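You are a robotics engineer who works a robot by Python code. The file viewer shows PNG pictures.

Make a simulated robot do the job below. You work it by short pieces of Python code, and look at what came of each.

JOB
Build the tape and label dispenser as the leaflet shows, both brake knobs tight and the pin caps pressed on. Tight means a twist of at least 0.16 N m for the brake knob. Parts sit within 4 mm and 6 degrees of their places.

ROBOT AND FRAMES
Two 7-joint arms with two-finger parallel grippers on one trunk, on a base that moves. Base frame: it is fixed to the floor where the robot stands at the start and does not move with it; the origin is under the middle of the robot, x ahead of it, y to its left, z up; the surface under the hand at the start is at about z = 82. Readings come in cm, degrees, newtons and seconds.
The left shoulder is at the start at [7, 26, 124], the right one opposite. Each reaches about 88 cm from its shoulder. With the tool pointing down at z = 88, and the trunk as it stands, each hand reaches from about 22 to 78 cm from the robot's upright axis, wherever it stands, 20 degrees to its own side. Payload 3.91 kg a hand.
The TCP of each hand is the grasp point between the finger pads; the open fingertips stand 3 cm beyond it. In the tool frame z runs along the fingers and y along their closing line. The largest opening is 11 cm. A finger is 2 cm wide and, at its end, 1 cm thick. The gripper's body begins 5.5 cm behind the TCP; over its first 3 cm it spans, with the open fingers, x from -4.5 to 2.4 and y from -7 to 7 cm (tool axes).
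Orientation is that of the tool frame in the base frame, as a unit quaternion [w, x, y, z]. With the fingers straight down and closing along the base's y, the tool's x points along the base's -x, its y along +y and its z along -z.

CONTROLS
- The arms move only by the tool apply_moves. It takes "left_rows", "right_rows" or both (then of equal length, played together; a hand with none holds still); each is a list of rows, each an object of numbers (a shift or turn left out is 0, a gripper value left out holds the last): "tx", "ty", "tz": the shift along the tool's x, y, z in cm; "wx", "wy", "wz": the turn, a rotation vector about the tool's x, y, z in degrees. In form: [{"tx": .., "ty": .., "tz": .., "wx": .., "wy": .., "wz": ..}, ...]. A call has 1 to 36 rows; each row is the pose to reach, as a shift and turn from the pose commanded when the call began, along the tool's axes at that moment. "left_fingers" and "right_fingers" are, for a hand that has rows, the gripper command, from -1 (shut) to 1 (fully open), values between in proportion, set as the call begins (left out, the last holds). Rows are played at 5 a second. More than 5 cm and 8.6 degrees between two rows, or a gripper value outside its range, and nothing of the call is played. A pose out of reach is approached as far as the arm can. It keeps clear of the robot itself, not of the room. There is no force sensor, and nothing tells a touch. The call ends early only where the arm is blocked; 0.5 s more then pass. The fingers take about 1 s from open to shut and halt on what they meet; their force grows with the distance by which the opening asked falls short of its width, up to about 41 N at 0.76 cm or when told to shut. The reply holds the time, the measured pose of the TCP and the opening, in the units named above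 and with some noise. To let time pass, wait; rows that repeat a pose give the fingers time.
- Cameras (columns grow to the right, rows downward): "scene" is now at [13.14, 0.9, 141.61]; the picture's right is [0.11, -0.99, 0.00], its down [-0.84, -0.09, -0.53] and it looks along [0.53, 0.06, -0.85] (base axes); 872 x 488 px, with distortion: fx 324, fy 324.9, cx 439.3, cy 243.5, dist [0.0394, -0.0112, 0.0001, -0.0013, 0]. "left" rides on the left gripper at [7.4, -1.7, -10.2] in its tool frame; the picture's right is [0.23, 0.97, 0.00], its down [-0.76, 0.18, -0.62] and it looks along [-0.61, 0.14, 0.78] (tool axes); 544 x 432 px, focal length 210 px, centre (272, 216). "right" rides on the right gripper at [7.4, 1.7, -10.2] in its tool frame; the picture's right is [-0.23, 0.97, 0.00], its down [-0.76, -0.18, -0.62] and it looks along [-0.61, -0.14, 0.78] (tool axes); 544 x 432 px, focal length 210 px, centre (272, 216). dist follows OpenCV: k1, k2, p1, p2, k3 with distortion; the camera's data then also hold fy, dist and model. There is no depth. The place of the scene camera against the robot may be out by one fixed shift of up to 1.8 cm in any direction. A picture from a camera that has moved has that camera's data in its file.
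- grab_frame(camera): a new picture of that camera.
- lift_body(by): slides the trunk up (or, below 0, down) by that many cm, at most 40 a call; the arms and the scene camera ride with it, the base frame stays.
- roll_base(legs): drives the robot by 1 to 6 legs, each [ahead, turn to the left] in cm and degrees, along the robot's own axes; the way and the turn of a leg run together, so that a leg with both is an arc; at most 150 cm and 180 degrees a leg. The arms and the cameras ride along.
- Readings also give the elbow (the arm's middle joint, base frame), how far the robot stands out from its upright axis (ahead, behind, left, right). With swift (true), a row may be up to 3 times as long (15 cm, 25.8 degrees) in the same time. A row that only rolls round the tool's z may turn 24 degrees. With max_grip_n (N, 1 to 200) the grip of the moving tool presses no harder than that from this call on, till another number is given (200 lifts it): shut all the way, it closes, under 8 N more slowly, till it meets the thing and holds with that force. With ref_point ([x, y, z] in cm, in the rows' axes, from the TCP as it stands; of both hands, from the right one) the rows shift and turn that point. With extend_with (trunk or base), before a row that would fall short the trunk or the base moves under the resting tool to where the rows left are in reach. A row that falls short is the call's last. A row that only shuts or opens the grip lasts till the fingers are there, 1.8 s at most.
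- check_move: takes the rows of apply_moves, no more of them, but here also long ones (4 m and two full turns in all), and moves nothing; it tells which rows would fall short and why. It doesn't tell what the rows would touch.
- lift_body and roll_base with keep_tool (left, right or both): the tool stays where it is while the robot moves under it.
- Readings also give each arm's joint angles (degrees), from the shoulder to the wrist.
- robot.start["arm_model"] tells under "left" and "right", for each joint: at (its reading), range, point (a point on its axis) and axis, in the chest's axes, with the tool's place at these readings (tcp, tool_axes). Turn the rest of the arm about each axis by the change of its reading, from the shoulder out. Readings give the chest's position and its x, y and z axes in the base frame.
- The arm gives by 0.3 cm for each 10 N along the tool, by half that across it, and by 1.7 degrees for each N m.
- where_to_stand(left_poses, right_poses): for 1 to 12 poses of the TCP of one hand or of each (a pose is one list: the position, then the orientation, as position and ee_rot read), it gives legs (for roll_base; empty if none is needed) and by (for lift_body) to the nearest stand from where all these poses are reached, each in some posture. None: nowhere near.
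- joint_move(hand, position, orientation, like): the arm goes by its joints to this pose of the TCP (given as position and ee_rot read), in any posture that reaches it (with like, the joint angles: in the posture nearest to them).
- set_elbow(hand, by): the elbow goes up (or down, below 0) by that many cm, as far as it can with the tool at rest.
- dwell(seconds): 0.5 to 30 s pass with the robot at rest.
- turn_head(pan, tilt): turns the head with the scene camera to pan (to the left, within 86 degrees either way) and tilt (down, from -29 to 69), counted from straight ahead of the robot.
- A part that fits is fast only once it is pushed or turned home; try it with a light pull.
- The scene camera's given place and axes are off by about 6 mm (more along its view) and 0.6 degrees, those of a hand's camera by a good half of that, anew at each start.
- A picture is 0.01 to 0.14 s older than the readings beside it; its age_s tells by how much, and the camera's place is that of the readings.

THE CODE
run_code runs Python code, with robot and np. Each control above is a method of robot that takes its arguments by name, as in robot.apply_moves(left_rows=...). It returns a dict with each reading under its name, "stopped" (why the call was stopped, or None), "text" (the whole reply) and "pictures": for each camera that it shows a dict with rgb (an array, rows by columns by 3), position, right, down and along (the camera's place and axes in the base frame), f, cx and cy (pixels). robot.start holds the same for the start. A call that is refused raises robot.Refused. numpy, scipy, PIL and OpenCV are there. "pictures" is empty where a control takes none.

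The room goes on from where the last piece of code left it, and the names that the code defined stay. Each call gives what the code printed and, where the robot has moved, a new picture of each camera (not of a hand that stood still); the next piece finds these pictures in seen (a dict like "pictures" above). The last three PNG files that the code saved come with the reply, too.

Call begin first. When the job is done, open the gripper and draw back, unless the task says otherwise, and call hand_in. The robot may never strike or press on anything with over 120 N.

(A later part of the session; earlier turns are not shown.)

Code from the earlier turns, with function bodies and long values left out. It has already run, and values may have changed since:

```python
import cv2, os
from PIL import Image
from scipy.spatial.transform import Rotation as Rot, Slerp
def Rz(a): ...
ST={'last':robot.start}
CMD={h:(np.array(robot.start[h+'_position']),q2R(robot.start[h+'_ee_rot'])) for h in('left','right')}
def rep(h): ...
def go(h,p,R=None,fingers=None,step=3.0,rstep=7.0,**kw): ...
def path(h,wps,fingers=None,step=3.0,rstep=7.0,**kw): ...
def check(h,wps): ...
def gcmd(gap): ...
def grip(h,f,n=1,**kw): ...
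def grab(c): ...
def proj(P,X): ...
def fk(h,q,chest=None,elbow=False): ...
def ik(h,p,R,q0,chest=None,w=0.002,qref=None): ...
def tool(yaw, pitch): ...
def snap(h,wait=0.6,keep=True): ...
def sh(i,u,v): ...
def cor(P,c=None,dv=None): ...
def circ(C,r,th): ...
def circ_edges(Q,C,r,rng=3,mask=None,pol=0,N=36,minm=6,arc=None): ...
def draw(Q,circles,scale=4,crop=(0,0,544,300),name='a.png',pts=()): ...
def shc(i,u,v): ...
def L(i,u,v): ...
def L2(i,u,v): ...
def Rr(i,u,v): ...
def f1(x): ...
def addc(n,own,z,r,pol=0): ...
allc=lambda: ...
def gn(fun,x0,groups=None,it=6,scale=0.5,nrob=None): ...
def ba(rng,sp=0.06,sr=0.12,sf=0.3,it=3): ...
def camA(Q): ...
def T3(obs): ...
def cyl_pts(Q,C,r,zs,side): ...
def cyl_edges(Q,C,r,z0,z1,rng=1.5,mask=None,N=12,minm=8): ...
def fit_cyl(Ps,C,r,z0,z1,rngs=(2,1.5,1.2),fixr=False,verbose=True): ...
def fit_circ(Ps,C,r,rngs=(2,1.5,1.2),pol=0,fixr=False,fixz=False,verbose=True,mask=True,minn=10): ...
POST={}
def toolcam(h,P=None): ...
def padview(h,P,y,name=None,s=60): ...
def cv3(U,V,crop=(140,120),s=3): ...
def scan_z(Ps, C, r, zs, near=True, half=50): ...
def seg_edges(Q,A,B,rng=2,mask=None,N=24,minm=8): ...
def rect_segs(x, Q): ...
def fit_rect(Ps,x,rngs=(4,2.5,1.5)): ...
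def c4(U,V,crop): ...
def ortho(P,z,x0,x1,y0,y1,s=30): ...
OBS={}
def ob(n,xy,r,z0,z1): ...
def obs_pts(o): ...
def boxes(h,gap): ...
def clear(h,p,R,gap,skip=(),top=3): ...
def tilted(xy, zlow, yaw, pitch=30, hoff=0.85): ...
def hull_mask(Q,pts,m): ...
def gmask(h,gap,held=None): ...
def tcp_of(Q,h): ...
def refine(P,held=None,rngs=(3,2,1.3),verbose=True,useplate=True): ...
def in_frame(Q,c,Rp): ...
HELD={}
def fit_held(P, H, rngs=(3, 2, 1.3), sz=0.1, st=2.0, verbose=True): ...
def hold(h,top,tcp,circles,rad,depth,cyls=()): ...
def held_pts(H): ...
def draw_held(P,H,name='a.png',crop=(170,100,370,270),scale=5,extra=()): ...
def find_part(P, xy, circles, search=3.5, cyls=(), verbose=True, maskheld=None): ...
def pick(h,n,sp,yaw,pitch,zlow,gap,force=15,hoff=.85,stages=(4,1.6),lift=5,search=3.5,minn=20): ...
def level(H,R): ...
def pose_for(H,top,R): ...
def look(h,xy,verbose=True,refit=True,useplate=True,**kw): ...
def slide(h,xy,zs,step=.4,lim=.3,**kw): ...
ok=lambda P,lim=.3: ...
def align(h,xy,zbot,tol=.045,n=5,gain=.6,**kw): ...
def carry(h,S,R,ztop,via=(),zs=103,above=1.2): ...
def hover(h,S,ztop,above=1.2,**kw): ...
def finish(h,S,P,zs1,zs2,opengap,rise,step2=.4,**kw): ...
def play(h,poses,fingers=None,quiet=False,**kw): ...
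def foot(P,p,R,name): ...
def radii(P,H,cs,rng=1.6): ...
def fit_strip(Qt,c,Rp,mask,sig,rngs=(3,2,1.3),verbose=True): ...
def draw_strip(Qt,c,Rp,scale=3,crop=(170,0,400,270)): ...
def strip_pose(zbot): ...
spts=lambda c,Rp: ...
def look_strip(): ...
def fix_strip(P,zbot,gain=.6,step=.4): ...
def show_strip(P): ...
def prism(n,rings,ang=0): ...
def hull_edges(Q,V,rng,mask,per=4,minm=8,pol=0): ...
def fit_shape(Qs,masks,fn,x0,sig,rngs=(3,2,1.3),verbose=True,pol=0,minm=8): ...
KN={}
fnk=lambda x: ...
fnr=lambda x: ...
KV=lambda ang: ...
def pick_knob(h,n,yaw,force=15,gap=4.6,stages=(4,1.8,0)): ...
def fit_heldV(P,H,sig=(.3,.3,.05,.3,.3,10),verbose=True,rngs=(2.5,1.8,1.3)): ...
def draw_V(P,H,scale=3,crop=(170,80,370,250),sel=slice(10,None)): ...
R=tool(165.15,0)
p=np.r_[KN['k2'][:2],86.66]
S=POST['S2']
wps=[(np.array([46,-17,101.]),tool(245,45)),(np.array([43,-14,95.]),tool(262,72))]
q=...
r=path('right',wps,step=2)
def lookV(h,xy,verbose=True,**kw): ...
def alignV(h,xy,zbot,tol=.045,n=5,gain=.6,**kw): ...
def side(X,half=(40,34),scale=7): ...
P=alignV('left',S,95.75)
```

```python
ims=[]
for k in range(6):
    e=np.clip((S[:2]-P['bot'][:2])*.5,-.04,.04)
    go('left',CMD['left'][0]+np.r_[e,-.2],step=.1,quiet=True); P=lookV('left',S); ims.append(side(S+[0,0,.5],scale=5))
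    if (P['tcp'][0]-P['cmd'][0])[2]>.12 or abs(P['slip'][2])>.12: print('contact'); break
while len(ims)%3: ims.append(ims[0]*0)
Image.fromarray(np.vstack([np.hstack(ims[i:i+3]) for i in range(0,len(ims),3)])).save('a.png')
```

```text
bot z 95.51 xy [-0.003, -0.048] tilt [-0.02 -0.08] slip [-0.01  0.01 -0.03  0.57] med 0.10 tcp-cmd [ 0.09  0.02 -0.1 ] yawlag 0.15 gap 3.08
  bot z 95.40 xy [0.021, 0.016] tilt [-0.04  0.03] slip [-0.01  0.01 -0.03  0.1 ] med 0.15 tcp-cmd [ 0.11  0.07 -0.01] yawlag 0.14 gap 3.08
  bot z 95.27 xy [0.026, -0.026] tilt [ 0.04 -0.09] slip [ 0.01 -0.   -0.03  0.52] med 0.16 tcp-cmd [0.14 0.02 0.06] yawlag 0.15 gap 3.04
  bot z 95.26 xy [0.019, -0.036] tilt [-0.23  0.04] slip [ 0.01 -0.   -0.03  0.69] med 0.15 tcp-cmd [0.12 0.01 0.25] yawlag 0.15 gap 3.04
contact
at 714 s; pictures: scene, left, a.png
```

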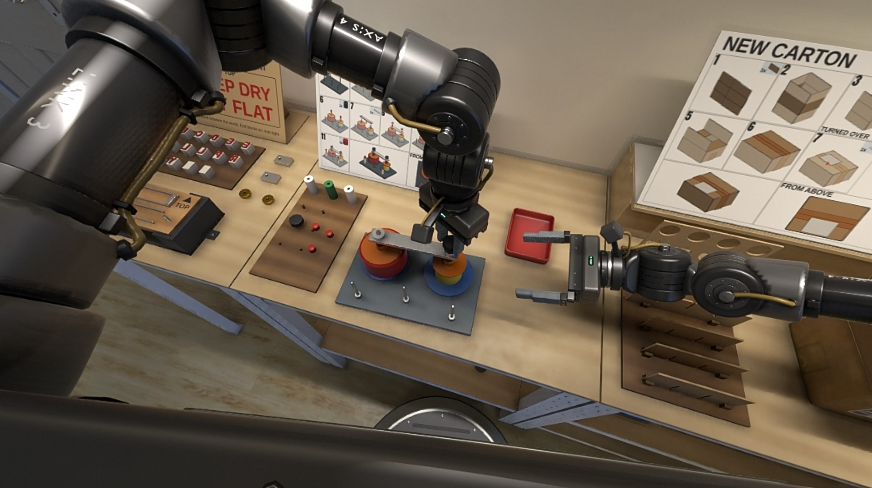

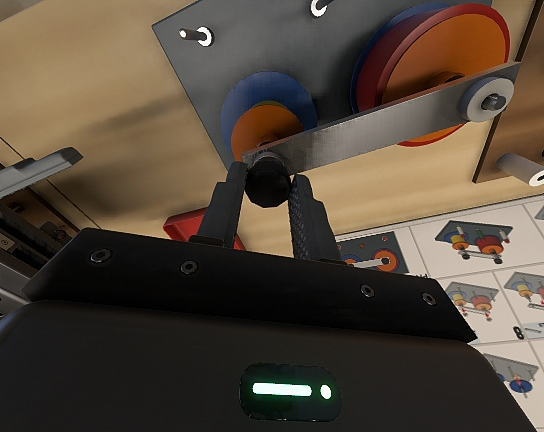

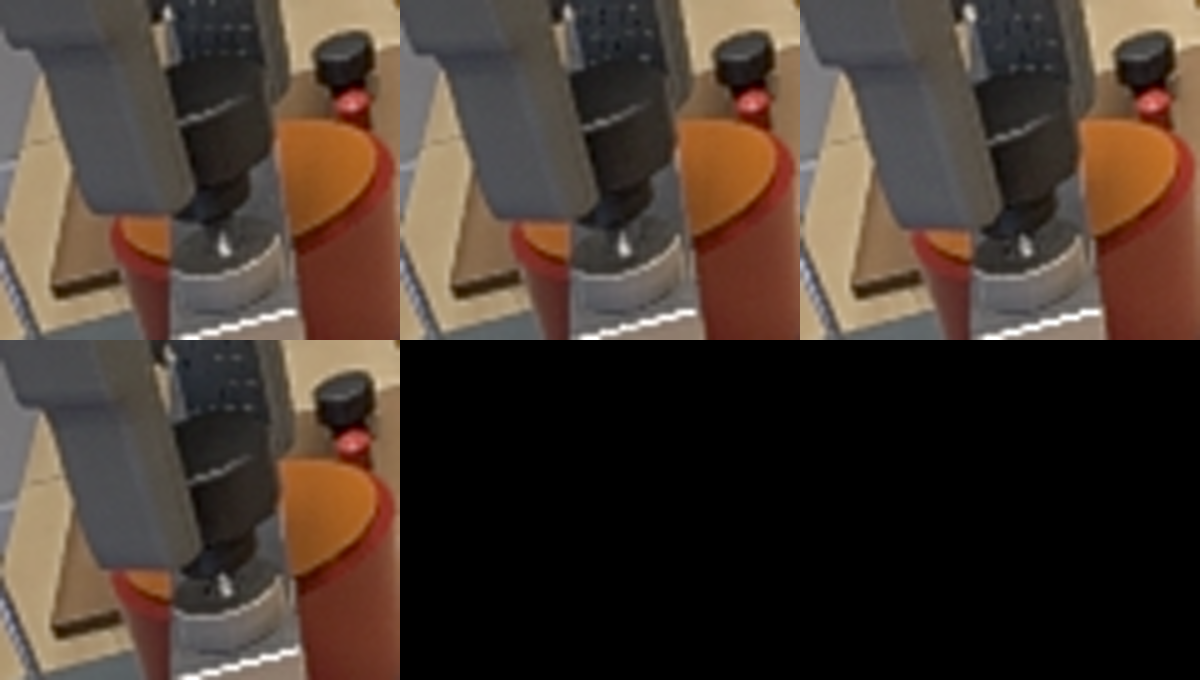

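```python
def twist(h,deg,dz=0,dxy=(0,0),step=8):
    p0,R0=CMD[h]; ax=p0+R0@HELD[h]['c']; n=int(np.ceil(abs(deg)/step)); poses=[]
    for i in range(1,n+1):
        A=Rz(-deg*i/n); poses.append((ax+A@(p0-ax)+np.r_[dxy[0],dxy[1],dz]*i/n,A@R0))
    return play(h,poses,quiet=True)
def yaw_of(R): return np.degrees(np.arctan2(-R[1,0],-R[0,0]))%360
TOT=0; ims=[]
for k in range(4):
    push=(P['tcp'][0]-P['cmd'][0])[2]
    twist('left',30,dz=np.clip(push-.15,-.1,.1),dxy=np.clip((S[:2]-P['bot'][:2])*.4,-.03,.03)); TOT+=30
    print(TOT,end=''); P=lookV('left',S); ims.append(side(S+[0,0,.5],scale=5))
    if P['lag']>.9 or abs(P['H']['dx'][5])>4: break
Image.fromarray(np.hstack(ims)).save('a.png')
```

```text
30  bot z 95.26 xy [0.022, -0.034] tilt [-0.29  0.26] slip [ 0.01  0.   -0.03  1.56] med 0.19 tcp-cmd [0.13 0.01 0.15] yawlag 0.18 gap 3.04
60  bot z 95.25 xy [0.006, -0.02] tilt [-0.18  0.04] slip [ 0.   -0.   -0.03  0.81] med 0.13 tcp-cmd [ 0.13 -0.    0.14] yawlag -0.13 gap 3.05
90  bot z 95.21 xy [-0.008, -0.019] tilt [-0.09  0.24] slip [ 0.   -0.   -0.02  0.64] med 0.10 tcp-cmd [0.12 0.   0.11] yawlag 0.11 gap 3.05
120  bot z 95.19 xy [-0.009, -0.006] tilt [-0.08  0.3 ] slip [-0.    0.   -0.02  1.37] med 0.15 tcp-cmd [0.12 0.01 0.13] yawlag -0.03 gap 3.05
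at 722 s; pictures: scene, left, a.png
```

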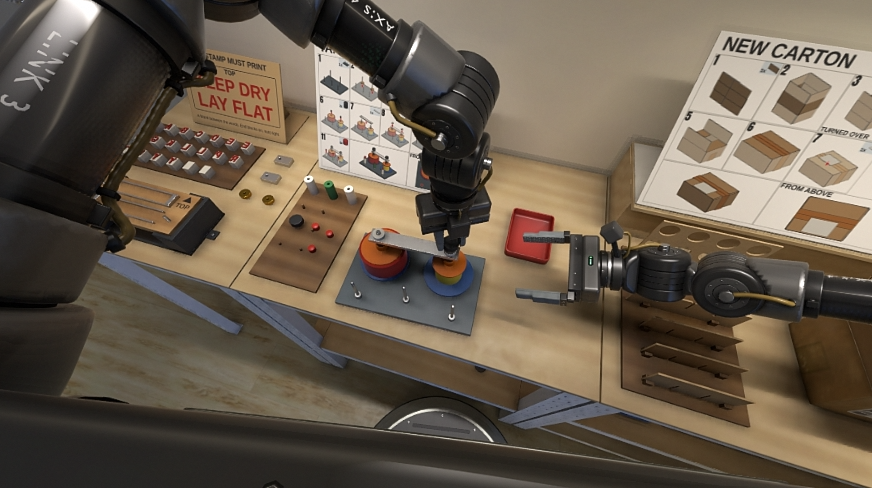

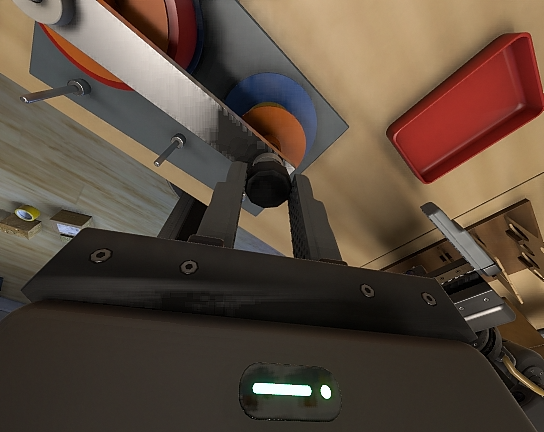

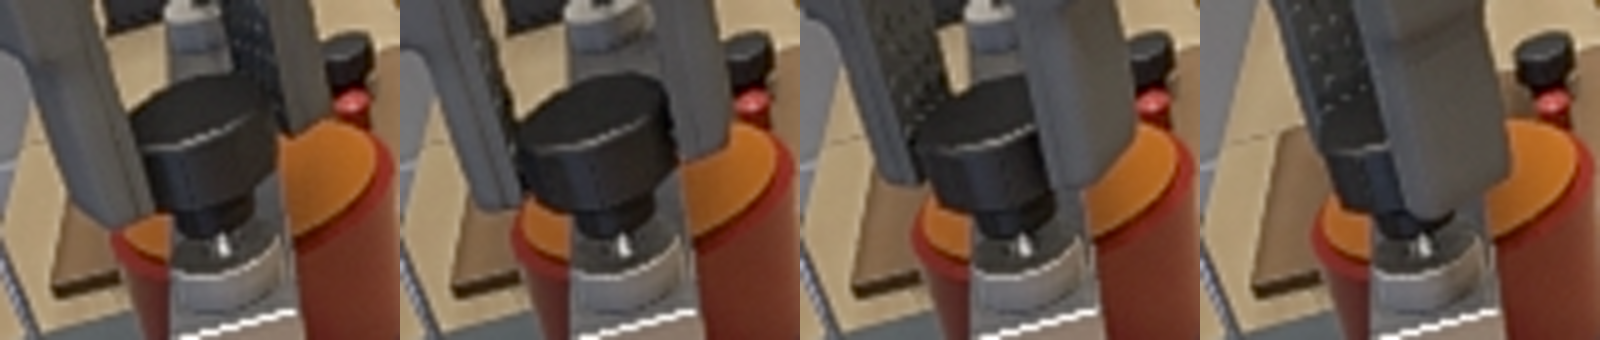

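```python
def screw(h,S,P,steps,pitch=.2,pushto=.1):
    global TOT
    ims=[]
    for d in steps:
        push=(P['tcp'][0]-P['cmd'][0])[2]
        twist(h,d,dz=np.clip((push-pushto)*.6,-.1,.1)-pitch*d/360,dxy=np.clip((S[:2]-P['bot'][:2])*.4,-.03,.03)); TOT+=d
        print(TOT,'yaw %.0f'%yaw_of(CMD[h][1]),end=''); P=lookV(h,S); ims.append(side(S+[0,0,.5],scale=4))
        if P['lag']>.7 or abs(P['H']['dx'][5])>4: print('RESISTS'); break
    Image.fromarray(np.hstack(ims[-5:])).save('a.png'); return P
P=screw('left',S,P,[45,45,45,45])
print(ST['last']['left_joint angles'])
```

```text
165 yaw 155  bot z 95.15 xy [-0.004, -0.03] tilt [-0.32  0.24] slip [ 0.02 -0.01  0.01  0.76] med 0.16 tcp-cmd [ 0.11 -0.02  0.1 ] yawlag 0.18 gap 3.05
210 yaw 110  bot z 95.13 xy [-0.009, 0.009] tilt [-0.17  0.23] slip [ 0.01 -0.01 -0.    0.35] med 0.10 tcp-cmd [0.11 0.01 0.1 ] yawlag 0.10 gap 3.05
255 yaw 65  bot z 95.14 xy [-0.011, 0.025] tilt [-0.36  0.19] slip [ 0.01 -0.   -0.    0.43] med 0.08 tcp-cmd [0.09 0.03 0.14] yawlag 0.14 gap 3.05
300 yaw 20  bot z 95.12 xy [0.029, 0.019] tilt [-0.33  0.01] slip [ 0.01  0.   -0.01  0.34] med 0.10 tcp-cmd [0.13 0.02 0.11] yawlag -0.26 gap 3.05
[110.5, -5.5, -129.0, 105.6, -45.9, 9.5, -142.5]
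at 731 s; pictures: scene, left, a.png
```

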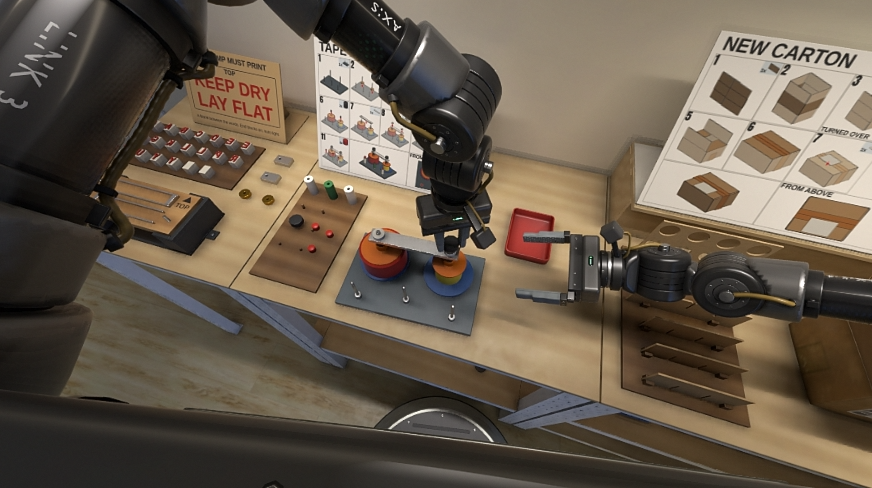

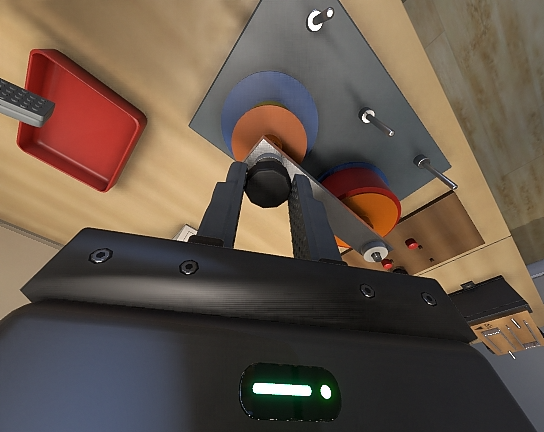

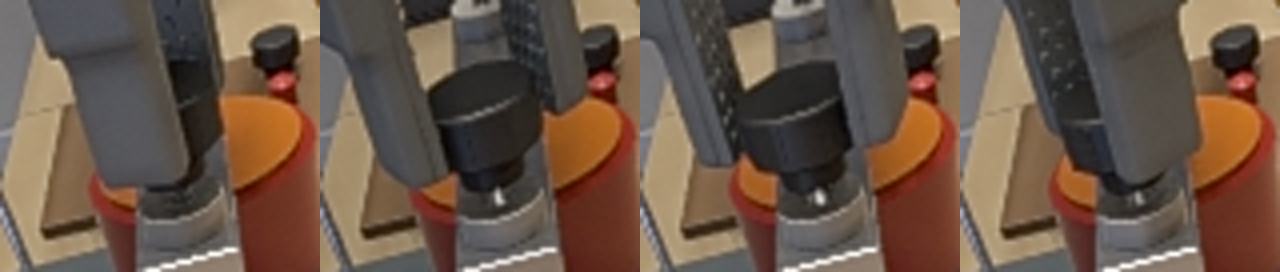

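```python
go('left',CMD['left'][0]+[0,0,.35],step=.12,quiet=True); P=lookV('left',S)
held=P['bot'][2]<95.22
go('left',CMD['left'][0]+[0,0,-.24],step=.12,quiet=True); P=lookV('left',S); print('engaged',held)
```

```text
bot z 95.12 xy [0.026, 0.02] tilt [-0.23 -0.03] slip [ 0.01  0.   -0.01  0.14] med 0.08 tcp-cmd [ 0.13  0.02 -0.23] yawlag -0.27 gap 3.05
  bot z 95.11 xy [0.024, 0.023] tilt [-0.15 -0.  ] slip [ 0.01 -0.   -0.01  0.47] med 0.09 tcp-cmd [0.14 0.02 0.  ] yawlag -0.25 gap 3.05
engaged True
at 733 s; pictures: scene
```

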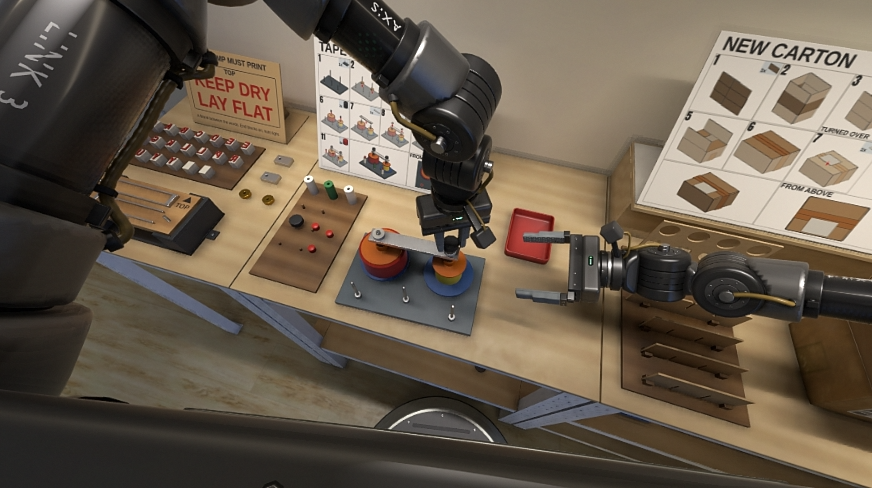

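```python
def regrip(h,S,deg=288,force=15):
    grip(h,gcmd(4.6),n=3,quiet=True)
    twist(h,-deg,step=16)
    P=snap(h,keep=False); p,R=refine(P,held_pts(HELD[h]),verbose=False)
    H=fit_heldV(P,HELD[h],sig=(.2,.2,.05,.1,.1,15),verbose=False)
    e=S[:2]-(p+R@HELD[h]['c'])[:2]; print('regrip: axis err',e,'knob in hand',H['dx'][[0,1,2,5]],'med %.2f'%H['med'])
    if np.linalg.norm(e)>.06: go(h,CMD[h][0]+np.r_[e*.7,0],quiet=True)
    grip(h,-1,n=2,max_grip_n=force,quiet=True)
    P=lookV(h,S); HELD[h]=dict(HELD[h],R=HELD[h]['R']@Rz(P['H']['dx'][5])); return P
P=regrip('left',S); P=screw('left',S,P,[48]*6,pitch=.15,pushto=.03)
```

```text
regrip: axis err [ 0.02 -0.08] knob in hand [-0.09  0.11  0.    0.87] med 0.12
  bot z 95.13 xy [0.019, -0.001] tilt [-0.09 -0.01] slip [-0.    0.   -0.02 -0.15] med 0.13 tcp-cmd [0.12 0.05 0.02] yawlag -0.11 gap 3.06
348 yaw 260  bot z 95.12 xy [0.017, -0.027] tilt [-0.09  0.07] slip [-0.01  0.01 -0.02  0.28] med 0.12 tcp-cmd [0.13 0.03 0.03] yawlag -0.36 gap 3.06
396 yaw 212  bot z 95.09 xy [-0.008, -0.026] tilt [-0.23  0.08] slip [-0.    0.   -0.01  0.75] med 0.12 tcp-cmd [0.1  0.02 0.02] yawlag -0.11 gap 3.06
444 yaw 164  bot z 95.05 xy [-0.028, -0.027] tilt [-0.07  0.19] slip [ 0.02 -0.01  0.01  1.16] med 0.19 tcp-cmd [0.09 0.02 0.01] yawlag -0.22 gap 3.06
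492 yaw 116  bot z 95.05 xy [-0.037, 0.003] tilt [-0.04  0.21] slip [ 0.01 -0.01  0.    0.06] med 0.12 tcp-cmd [0.07 0.04 0.04] yawlag -0.07 gap 3.06
540 yaw 68  bot z 95.02 xy [-0.0, 0.01] tilt [0.16 0.06] slip [ 0.01 -0.    0.    0.45] med 0.10 tcp-cmd [0.11 0.04 0.03] yawlag -0.14 gap 3.06
588 yaw 20  bot z 94.99 xy [0.023, 0.015] tilt [0.13 0.16] slip [ 0.01 -0.   -0.    0.12] med 0.09 tcp-cmd [0.13 0.05 0.01] yawlag 0.02 gap 3.06
at 755 s; pictures: scene, a.png
```

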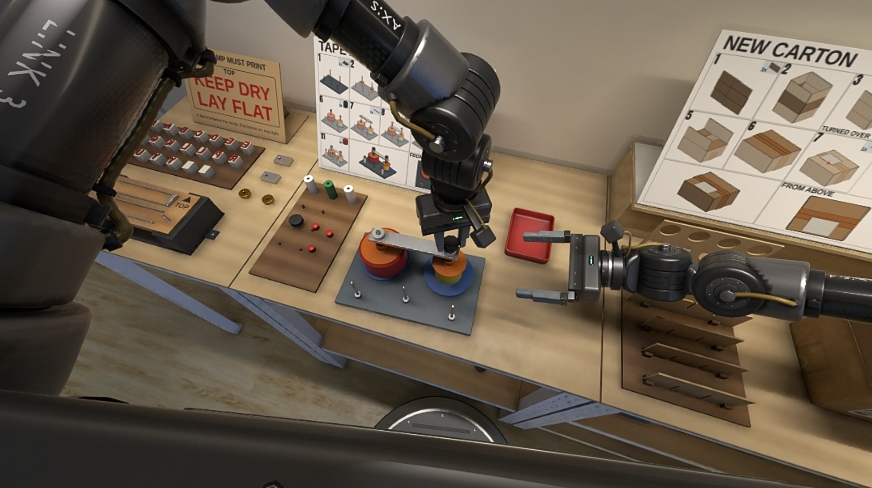

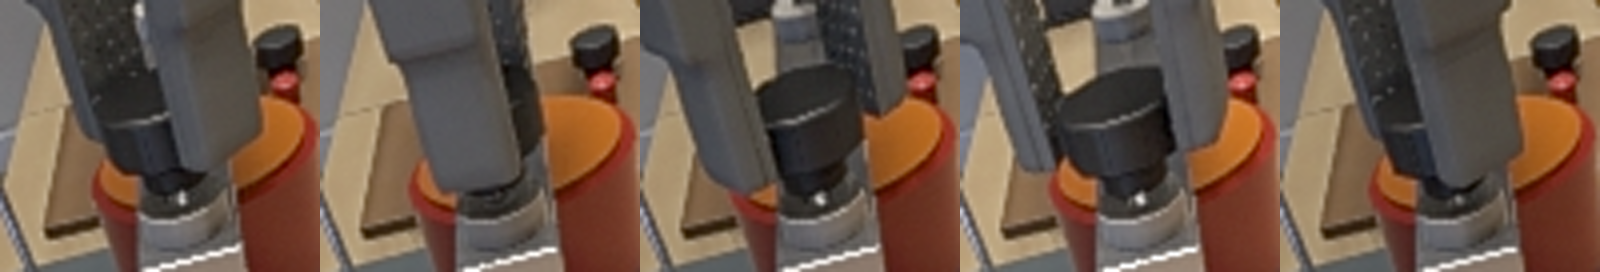

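```python
free=lambda P: P['lag']<=.7 and abs(P['H']['dx'][5])<=4
for k in range(2):
    P=regrip('left',S); P=screw('left',S,P,[48]*6,pitch=.15,pushto=.03)
    if not free(P): break
```

```text
regrip: axis err [ 0. -0.] knob in hand [-0.07  0.06  0.03  1.7 ] med 0.12
  bot z 94.92 xy [-0.033, 0.074] tilt [-0.08 -0.15] slip [-0.12  0.08  0.01  0.84] med 0.10 tcp-cmd [ 0.06  0.09 -0.05] yawlag 0.04 gap 3.04
636 yaw 260  bot z 94.91 xy [0.037, 0.072] tilt [-0.19 -0.23] slip [-0.12  0.08  0.02  0.78] med 0.09 tcp-cmd [0.11 0.11 0.01] yawlag 0.19 gap 3.04
684 yaw 212  bot z 94.89 xy [0.075, 0.035] tilt [-0.04 -0.02] slip [-0.11  0.07  0.02  1.25] med 0.12 tcp-cmd [0.17 0.12 0.02] yawlag -0.14 gap 3.04
732 yaw 164  bot z 94.86 xy [0.083, -0.058] tilt [-0.03  0.05] slip [-0.01  0.07  0.02 -0.75] med 0.67 tcp-cmd [0.21 0.04 0.01] yawlag 0.02 gap 3.04
780 yaw 116  bot z 94.89 xy [0.025, -0.087] tilt [-0.3   0.39] slip [-0.09  0.07  0.04  0.86] med 0.16 tcp-cmd [0.16 0.02 0.07] yawlag -0.14 gap 3.04
828 yaw 68  bot z 94.86 xy [-0.055, -0.06] tilt [-0.16  0.33] slip [-0.1   0.07  0.03  1.43] med 0.16 tcp-cmd [0.1  0.01 0.04] yawlag -0.21 gap 3.04
876 yaw 20  bot z 94.79 xy [-0.056, -0.024] tilt [0.15 0.13] slip [-0.1   0.07  0.03  0.61] med 0.13 tcp-cmd [ 0.1   0.01 -0.01] yawlag -0.08 gap 3.04
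regrip: axis err [ 0.03 -0.02] knob in hand [-0.12  0.09  0.05  0.8 ] med 0.17
  bot z 94.82 xy [-0.056, 0.085] tilt [-0.18 -0.21] slip [-0.15  0.1   0.03 -1.71] med 0.16 tcp-cmd [0.08 0.09 0.02] yawlag 0.09 gap 3.05
924 yaw 260  bot z 94.78 xy [0.039, 0.114] tilt [-0.07 -0.09] slip [-0.15  0.09  0.03  2.49] med 0.11 tcp-cmd [0.16 0.16 0.  ] yawlag -0.15 gap 3.05
972 yaw 212  bot z 94.78 xy [0.092, 0.059] tilt [-0.23 -0.08] slip [-0.15  0.08  0.03  0.99] med 0.13 tcp-cmd [0.21 0.14 0.04] yawlag -0.13 gap 3.05
1020 yaw 164  bot z 94.74 xy [0.104, -0.049] tilt [-0.41  0.18] slip [-0.09  0.09  0.03  1.32] med 0.50 tcp-cmd [0.24 0.07 0.01] yawlag -0.31 gap 3.05
1068 yaw 116  bot z 94.72 xy [0.051, -0.124] tilt [-0.33  0.15] slip [-0.13  0.09  0.04  1.27] med 0.21 tcp-cmd [ 0.23 -0.03  0.02] yawlag -0.21 gap 3.05
1116 yaw 68  bot z 94.69 xy [-0.03, -0.078] tilt [-0.19  0.38] slip [-0.12  0.08  0.04  2.6 ] med 0.20 tcp-cmd [0.18 0.   0.02] yawlag -0.12 gap 3.05
1164 yaw 20  bot z 94.66 xy [-0.072, -0.015] tilt [-0.05  0.26] slip [-0.12  0.08  0.04  1.51] med 0.20 tcp-cmd [0.13 0.03 0.01] yawlag 0.16 gap 3.05
at 798 s; pictures: scene, left, a.png
```

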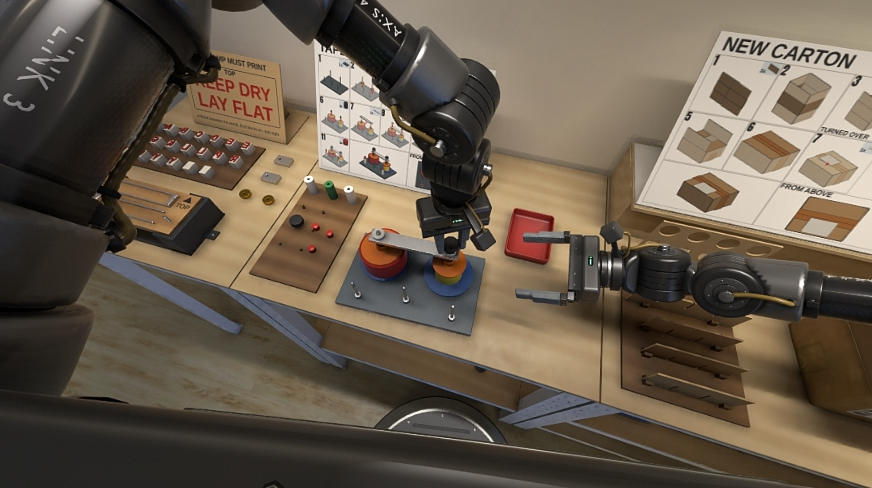

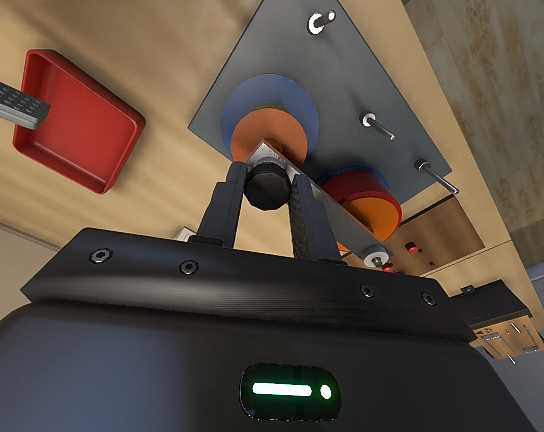

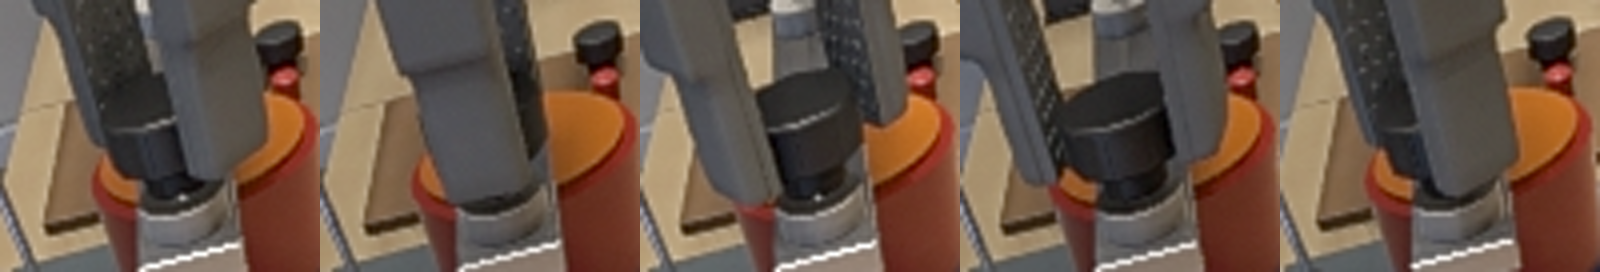

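```python
def regrip(h,S,deg=288,force=15):
    grip(h,gcmd(4.6),n=3,quiet=True)
    H0=HELD[h]; c=H0['c'].copy(); c[:2]=0; HELD[h]=dict(H0,c=c)
    twist(h,-deg,step=16)
    for k in range(2):
        P=snap(h,keep=False); p,R=refine(P,held_pts(HELD[h]),verbose=False)
        e=S[:2]-(p+R@c)[:2]; print('regrip: axis err',e)
        if np.linalg.norm(e)<.06: break
        go(h,CMD[h][0]+np.r_[e*.8,0],quiet=True)
    grip(h,-1,n=2,max_grip_n=force,quiet=True)
    P=snap(h,keep=False); p,R=refine(P,held_pts(HELD[h]),verbose=False)
    top=p+R@c; c2=R.T@(np.r_[S[:2],top[2]]-p); HELD[h]=dict(HELD[h],c=c2)
    H=fit_heldV(P,HELD[h],sig=(.02,.02,.2,.1,.1,15),verbose=False); HELD[h]=dict(HELD[h],c=H['c'],R=HELD[h]['R']@Rz(H['dx'][5])); print('in hand',H['c'],H['dx'][5].round(1),'med %.2f'%H['med'])
    return lookV(h,S)
P=regrip('left',S); P=screw('left',S,P,[24]*12,pitch=.15,pushto=.03)
```

```text
regrip: axis err [ 0.21 -0.07]
regrip: axis err [0.06 0.06]
in hand [ 0.02 -0.    1.63] 2.2 med 0.14
  bot z 94.83 xy [0.004, 0.002] tilt [0.12 0.16] slip [-0.01 -0.   -0.   -0.45] med 0.17 tcp-cmd [ 0.11  0.07 -0.12] yawlag -0.19 gap 3.01
1188 yaw 284  bot z 94.86 xy [0.011, 0.006] tilt [0.13 0.07] slip [-0.01 -0.   -0.   -0.88] med 0.12 tcp-cmd [0.11 0.07 0.02] yawlag -0.13 gap 3.01
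1212 yaw 260  bot z 94.83 xy [0.004, 0.007] tilt [0.14 0.02] slip [-0.02 -0.   -0.01  1.02] med 0.10 tcp-cmd [0.11 0.07 0.01] yawlag -0.05 gap 3.01
1236 yaw 236  bot z 94.80 xy [-0.007, -0.002] tilt [ 0.1  -0.15] slip [-0.02  0.   -0.01  0.76] med 0.11 tcp-cmd [ 0.1   0.05 -0.  ] yawlag 0.13 gap 3.01
1260 yaw 212  bot z 94.79 xy [0.011, 0.012] tilt [ 0.17 -0.06] slip [-0.02  0.   -0.01  1.  ] med 0.12 tcp-cmd [0.12 0.07 0.01] yawlag -0.03 gap 3.01
1284 yaw 188  bot z 94.79 xy [-0.005, -0.0] tilt [-0.24 -0.19] slip [-0.01 -0.   -0.01  1.14] med 0.13 tcp-cmd [0.08 0.06 0.03] yawlag -0.04 gap 3.01
1308 yaw 164  bot z 94.77 xy [0.014, -0.008] tilt [-0.31 -0.02] slip [0.   0.   0.   2.55] med 0.24 tcp-cmd [0.1  0.06 0.02] yawlag -0.22 gap 3.01
1332 yaw 140  bot z 94.76 xy [-0.003, -0.009] tilt [-0.32  0.22] slip [ 0.   -0.    0.01  1.68] med 0.14 tcp-cmd [0.08 0.07 0.03] yawlag -0.03 gap 3.01
1356 yaw 116  bot z 94.77 xy [0.003, -0.015] tilt [-0.18  0.02] slip [-0.01 -0.    0.    1.31] med 0.10 tcp-cmd [0.1  0.05 0.06] yawlag -0.03 gap 3.01
1380 yaw 92  bot z 94.78 xy [0.013, -0.007] tilt [-0.14  0.25] slip [-0.01 -0.    0.    1.09] med 0.11 tcp-cmd [0.11 0.06 0.05] yawlag 0.22 gap 3.01
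1404 yaw 68  bot z 94.77 xy [0.002, -0.005] tilt [-0.11  0.14] slip [-0.01  0.    0.    1.  ] med 0.10 tcp-cmd [0.11 0.06 0.04] yawlag -0.14 gap 3.01
1428 yaw 44  bot z 94.74 xy [0.035, 0.019] tilt [-0.09  0.06] slip [ 0.03 -0.03  0.    2.6 ] med 0.11 tcp-cmd [0.14 0.07 0.02] yawlag 0.04 gap 3.01
1452 yaw 20  bot z 94.71 xy [0.0, -0.011] tilt [-0.24  0.21] slip [ 0.   -0.01  0.02 -2.28] med 0.37 tcp-cmd [0.11 0.06 0.01] yawlag 0.31 gap 3.01
at 828 s; pictures: scene, a.png
```

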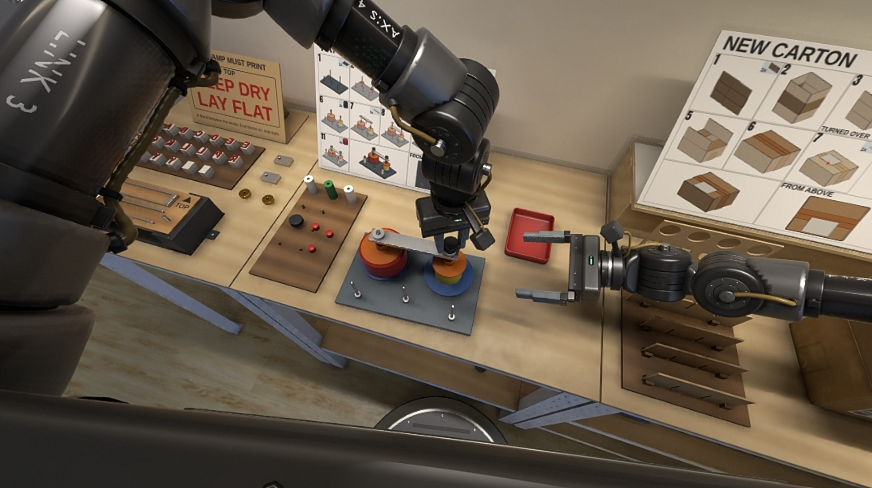

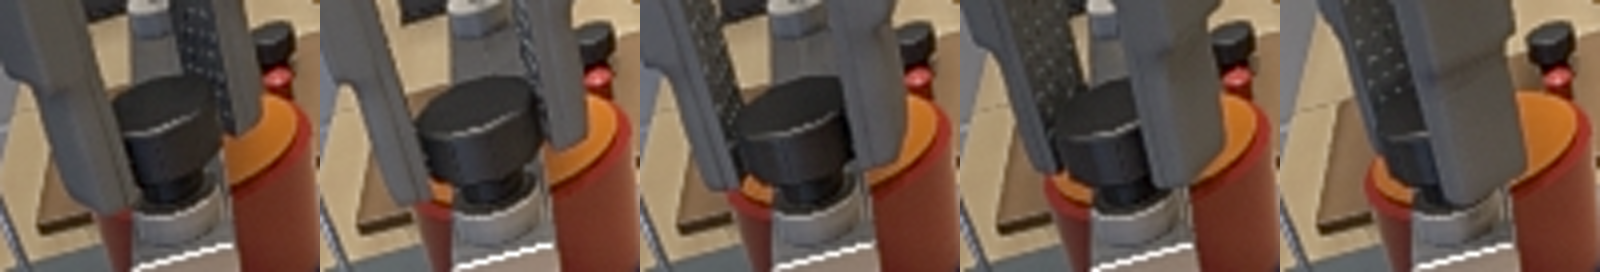

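```python
def knob_angle(P,H):
    out=[]
    for a in(-12,-6,0,6,12,18):
        H2=fit_heldV(P,dict(H,R=H['R']@Rz(a)),sig=(.03,.03,.1,.1,.1,20),verbose=False,rngs=(1.8,1.3,1.2)); out.append((H2['med'],(a+H2['dx'][5]+18)%36-18,H2))
    out.sort(key=lambda t:t[0]); return out
o=knob_angle(P,HELD['left']); print([(round(a,2),round(b,1)) for a,b,_ in o])
Pg=dict(P,rgb=(255*(P['rgb']/255.)**.55).astype(np.uint8))
Image.fromarray(np.hstack([draw_V(Pg,HELD['left'],10,(228,145,308,225)),draw_V(Pg,o[0][2],10,(228,145,308,225))])).save('a.png')
```

```text
[(np.float64(0.12), np.float64(-17.2)), (np.float64(0.12), np.float64(-17.2)), (np.float64(0.13), np.float64(-17.0)), (np.float64(0.19), np.float64(-15.1)), (np.float64(0.35), np.float64(9.7)), (np.float64(0.36), np.float64(-3.1))]
at 828 s; pictures: a.png
```

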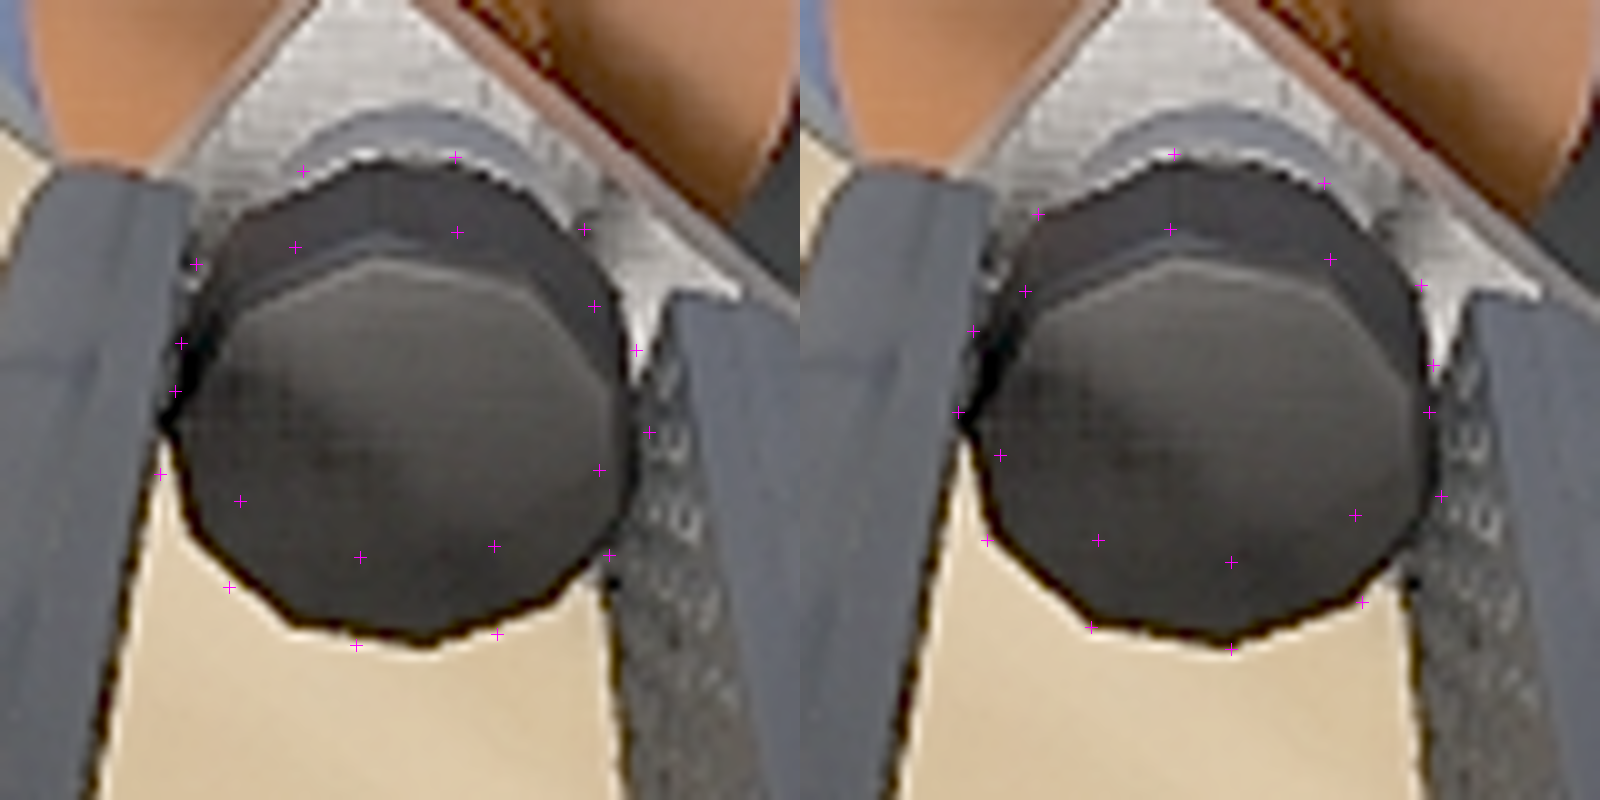

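```python
import inspect
def yawm(h,n=3):
    o=[]
    for i in range(n):
        P=snap(h,keep=False); p,R=refine(P,held_pts(HELD[h]),verbose=False)
        o.append([Rot.from_matrix(R@P['cmd'][1].T).as_rotvec(degrees=True)[2],Rot.from_matrix(P['tcp'][1]@P['cmd'][1].T).as_rotvec(degrees=True)[2]])
    return np.array(o).mean(0).round(3),np.array(o).std(0).round(3),P
a=yawm('left'); print(a[:2]); ka=knob_angle(a[2],HELD['left']); print([(round(m,2),round(x,1)) for m,x,_ in ka])
grip('left',gcmd(4.6),n=3,quiet=True)
a=yawm('left'); print(a[:2]); ka=knob_angle(a[2],HELD['left']); print([(round(m,2),round(x,1)) for m,x,_ in ka])
```

```text
(array([0.29, 0.29]), array([0.01, 0.01]))
[(np.float64(0.1), np.float64(-17.2)), (np.float64(0.11), np.float64(-17.1)), (np.float64(0.12), np.float64(-17.3)), (np.float64(0.14), np.float64(-15.4)), (np.float64(0.36), np.float64(9.6)), (np.float64(0.37), np.float64(-2.5))]
(array([-0.21, -0.21]), array([0., 0.]))
[(np.float64(0.16), np.float64(17.0)), (np.float64(0.16), np.float64(-17.6)), (np.float64(0.16), np.float64(-16.9)), (np.float64(0.16), np.float64(-17.8)), (np.float64(0.17), np.float64(-17.8)), (np.float64(0.37), np.float64(3.9))]
at 833 s; pictures: scene, left
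```

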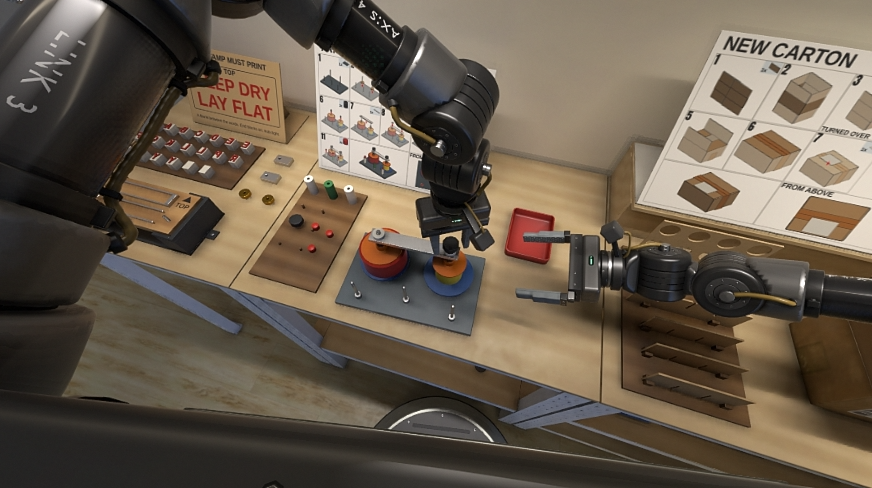

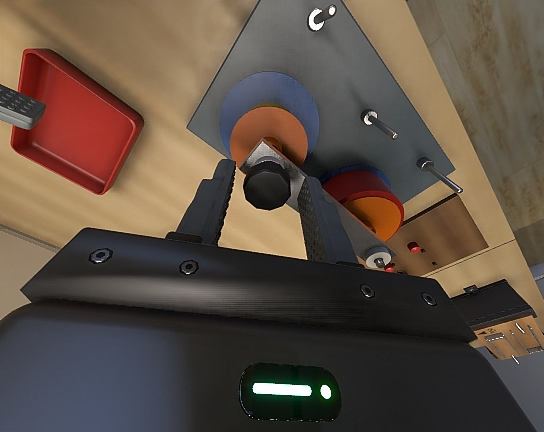

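```python
HELD['left']=dict(HELD['left'],R=HELD['left']['R']@Rz(-17.4))
print(Rot.from_matrix(CMD['left'][1]@HELD['left']['R']).as_euler('xyz',degrees=True))
def knob_world(h):
    P=snap(h,keep=False); ka=knob_angle(P,HELD[h]); p,R=refine(P,held_pts(HELD[h]),verbose=False); H=ka[0][2]
    Rw=R@HELD[h]['R']@Rz(ka[0][1]); ang=np.degrees(np.arctan2(Rw[1,0],Rw[0,0]))%36
    lag=Rot.from_matrix(R@P['cmd'][1].T).as_rotvec(degrees=True)[2]
    print('yaw %.0f knob world angle %.1f (med %.2f) in-hand %.1f lag %.2f gap %.2f'%(yaw_of(CMD[h][1]),ang,ka[0][0],ka[0][1],lag,P['gap']),'top z %.2f'%(p+R@H['c'])[2])
    return P,ang,lag
knob_world('left')
grip('left',gcmd(4.6),n=1,quiet=True)
H0=HELD['left']; c=H0['c'].copy(); c[:2]=0; HELD['left']=dict(H0,c=c)
twist('left',-126,step=16)
HELD['left']=dict(HELD['left'],R=HELD['left']['R']@Rz(18))
P,ang,lag=knob_world('left')
p,R=refine(P,held_pts(HELD['left']),verbose=False); print('axis err',S[:2]-(p+R@c)[:2])
```

```text
[   0.      0.   -140.83]
yaw 20 knob world angle 0.9 (med 0.15) in-hand -2.0 lag -0.20 gap 4.56 top z 96.75
yaw 146 knob world angle 2.5 (med 0.22) in-hand -0.7 lag 0.03 gap 4.56 top z 96.65
axis err [ 0.04 -0.1 ]
at 836 s; pictures: scene, left
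```

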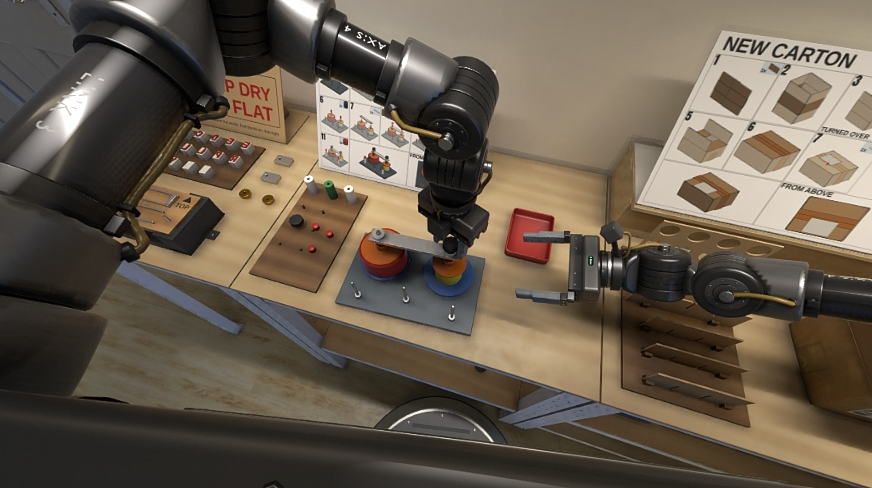

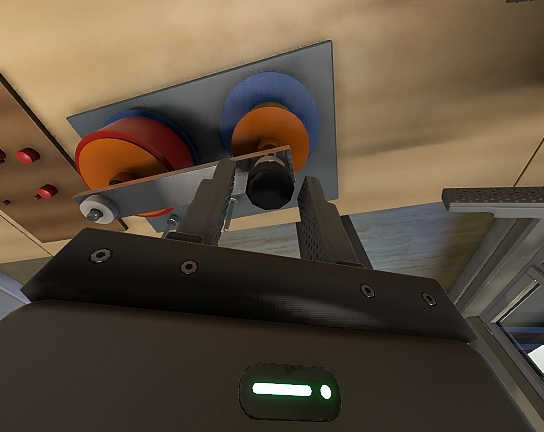

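```python
for k in range(3):
    P=snap('left',keep=False); p,R=refine(P,held_pts(HELD['left']),verbose=False); e=S[:2]-(p+R@c)[:2]; print('axis err',e)
    if np.linalg.norm(e)<.05: break
    go('left',CMD['left'][0]+np.r_[e*.8,0],quiet=True)
grip('left',-1,n=2,max_grip_n=22,quiet=True)
P,a0,l0=knob_world('left')
for i in range(5):
    twist('left',3); P,a,l=knob_world('left')
    if l-l0>1.2: break
Image.fromarray(side(S+[0,0,.5])).save('a.png')
```

```text
axis err [ 0.03 -0.11]
axis err [-0.02  0.02]
yaw 146 knob world angle 3.1 (med 0.15) in-hand -0.1 lag 0.03 gap 3.02 top z 96.71
yaw 143 knob world angle 0.8 (med 0.11) in-hand 0.1 lag 0.55 gap 3.02 top z 96.69
yaw 140 knob world angle 34.5 (med 0.17) in-hand 1.1 lag 0.28 gap 3.02 top z 96.69
yaw 137 knob world angle 32.3 (med 0.14) in-hand 1.3 lag 0.76 gap 3.02 top z 96.73
yaw 134 knob world angle 31.4 (med 0.13) in-hand 3.5 lag 0.71 gap 3.01 top z 96.69
yaw 131 knob world angle 31.3 (med 0.13) in-hand 6.7 lag 0.47 gap 3.02 top z 96.62
at 845 s; pictures: scene, left, a.png
```

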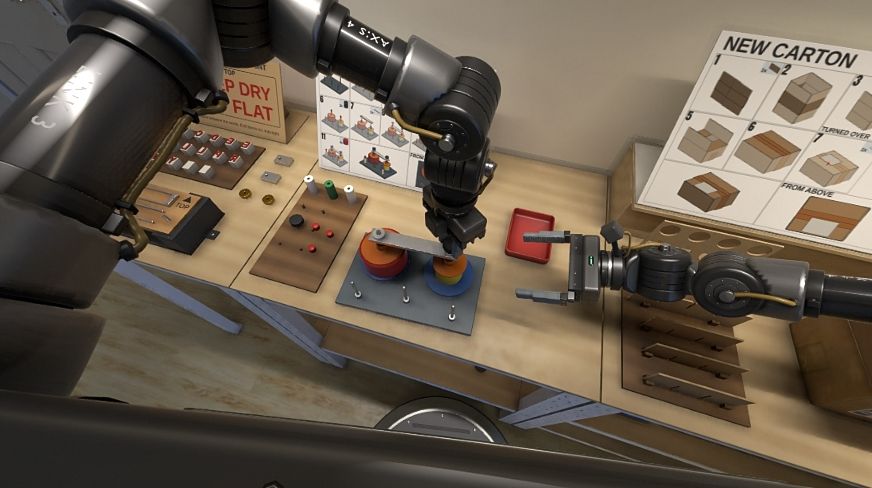

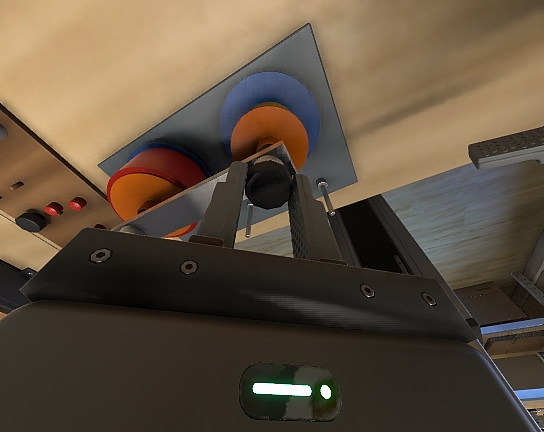

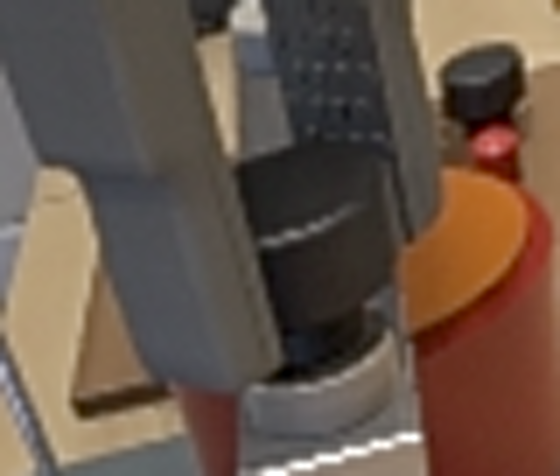

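```python
for i in range(3):
    twist('left',2); P,a,l=knob_world('left')
    HELD['left']=dict(HELD['left'],R=HELD['left']['R']@Rz(knob_angle(P,HELD['left'])[0][1]))
grip('left',gcmd(4.6),n=3,quiet=True)
P,a,l=knob_world('left')
```

```text
yaw 129 knob world angle 32.5 (med 0.13) in-hand 9.8 lag 0.55 gap 3.02 top z 96.66
yaw 127 knob world angle 30.9 (med 0.13) in-hand 0.3 lag 0.67 gap 3.02 top z 96.65
yaw 125 knob world angle 32.1 (med 0.14) in-hand 3.3 lag 0.61 gap 3.01 top z 96.63
yaw 125 knob world angle 32.2 (med 0.10) in-hand 0.6 lag 0.09 gap 4.64 top z 96.70
at 850 s; pictures: scene, left
```

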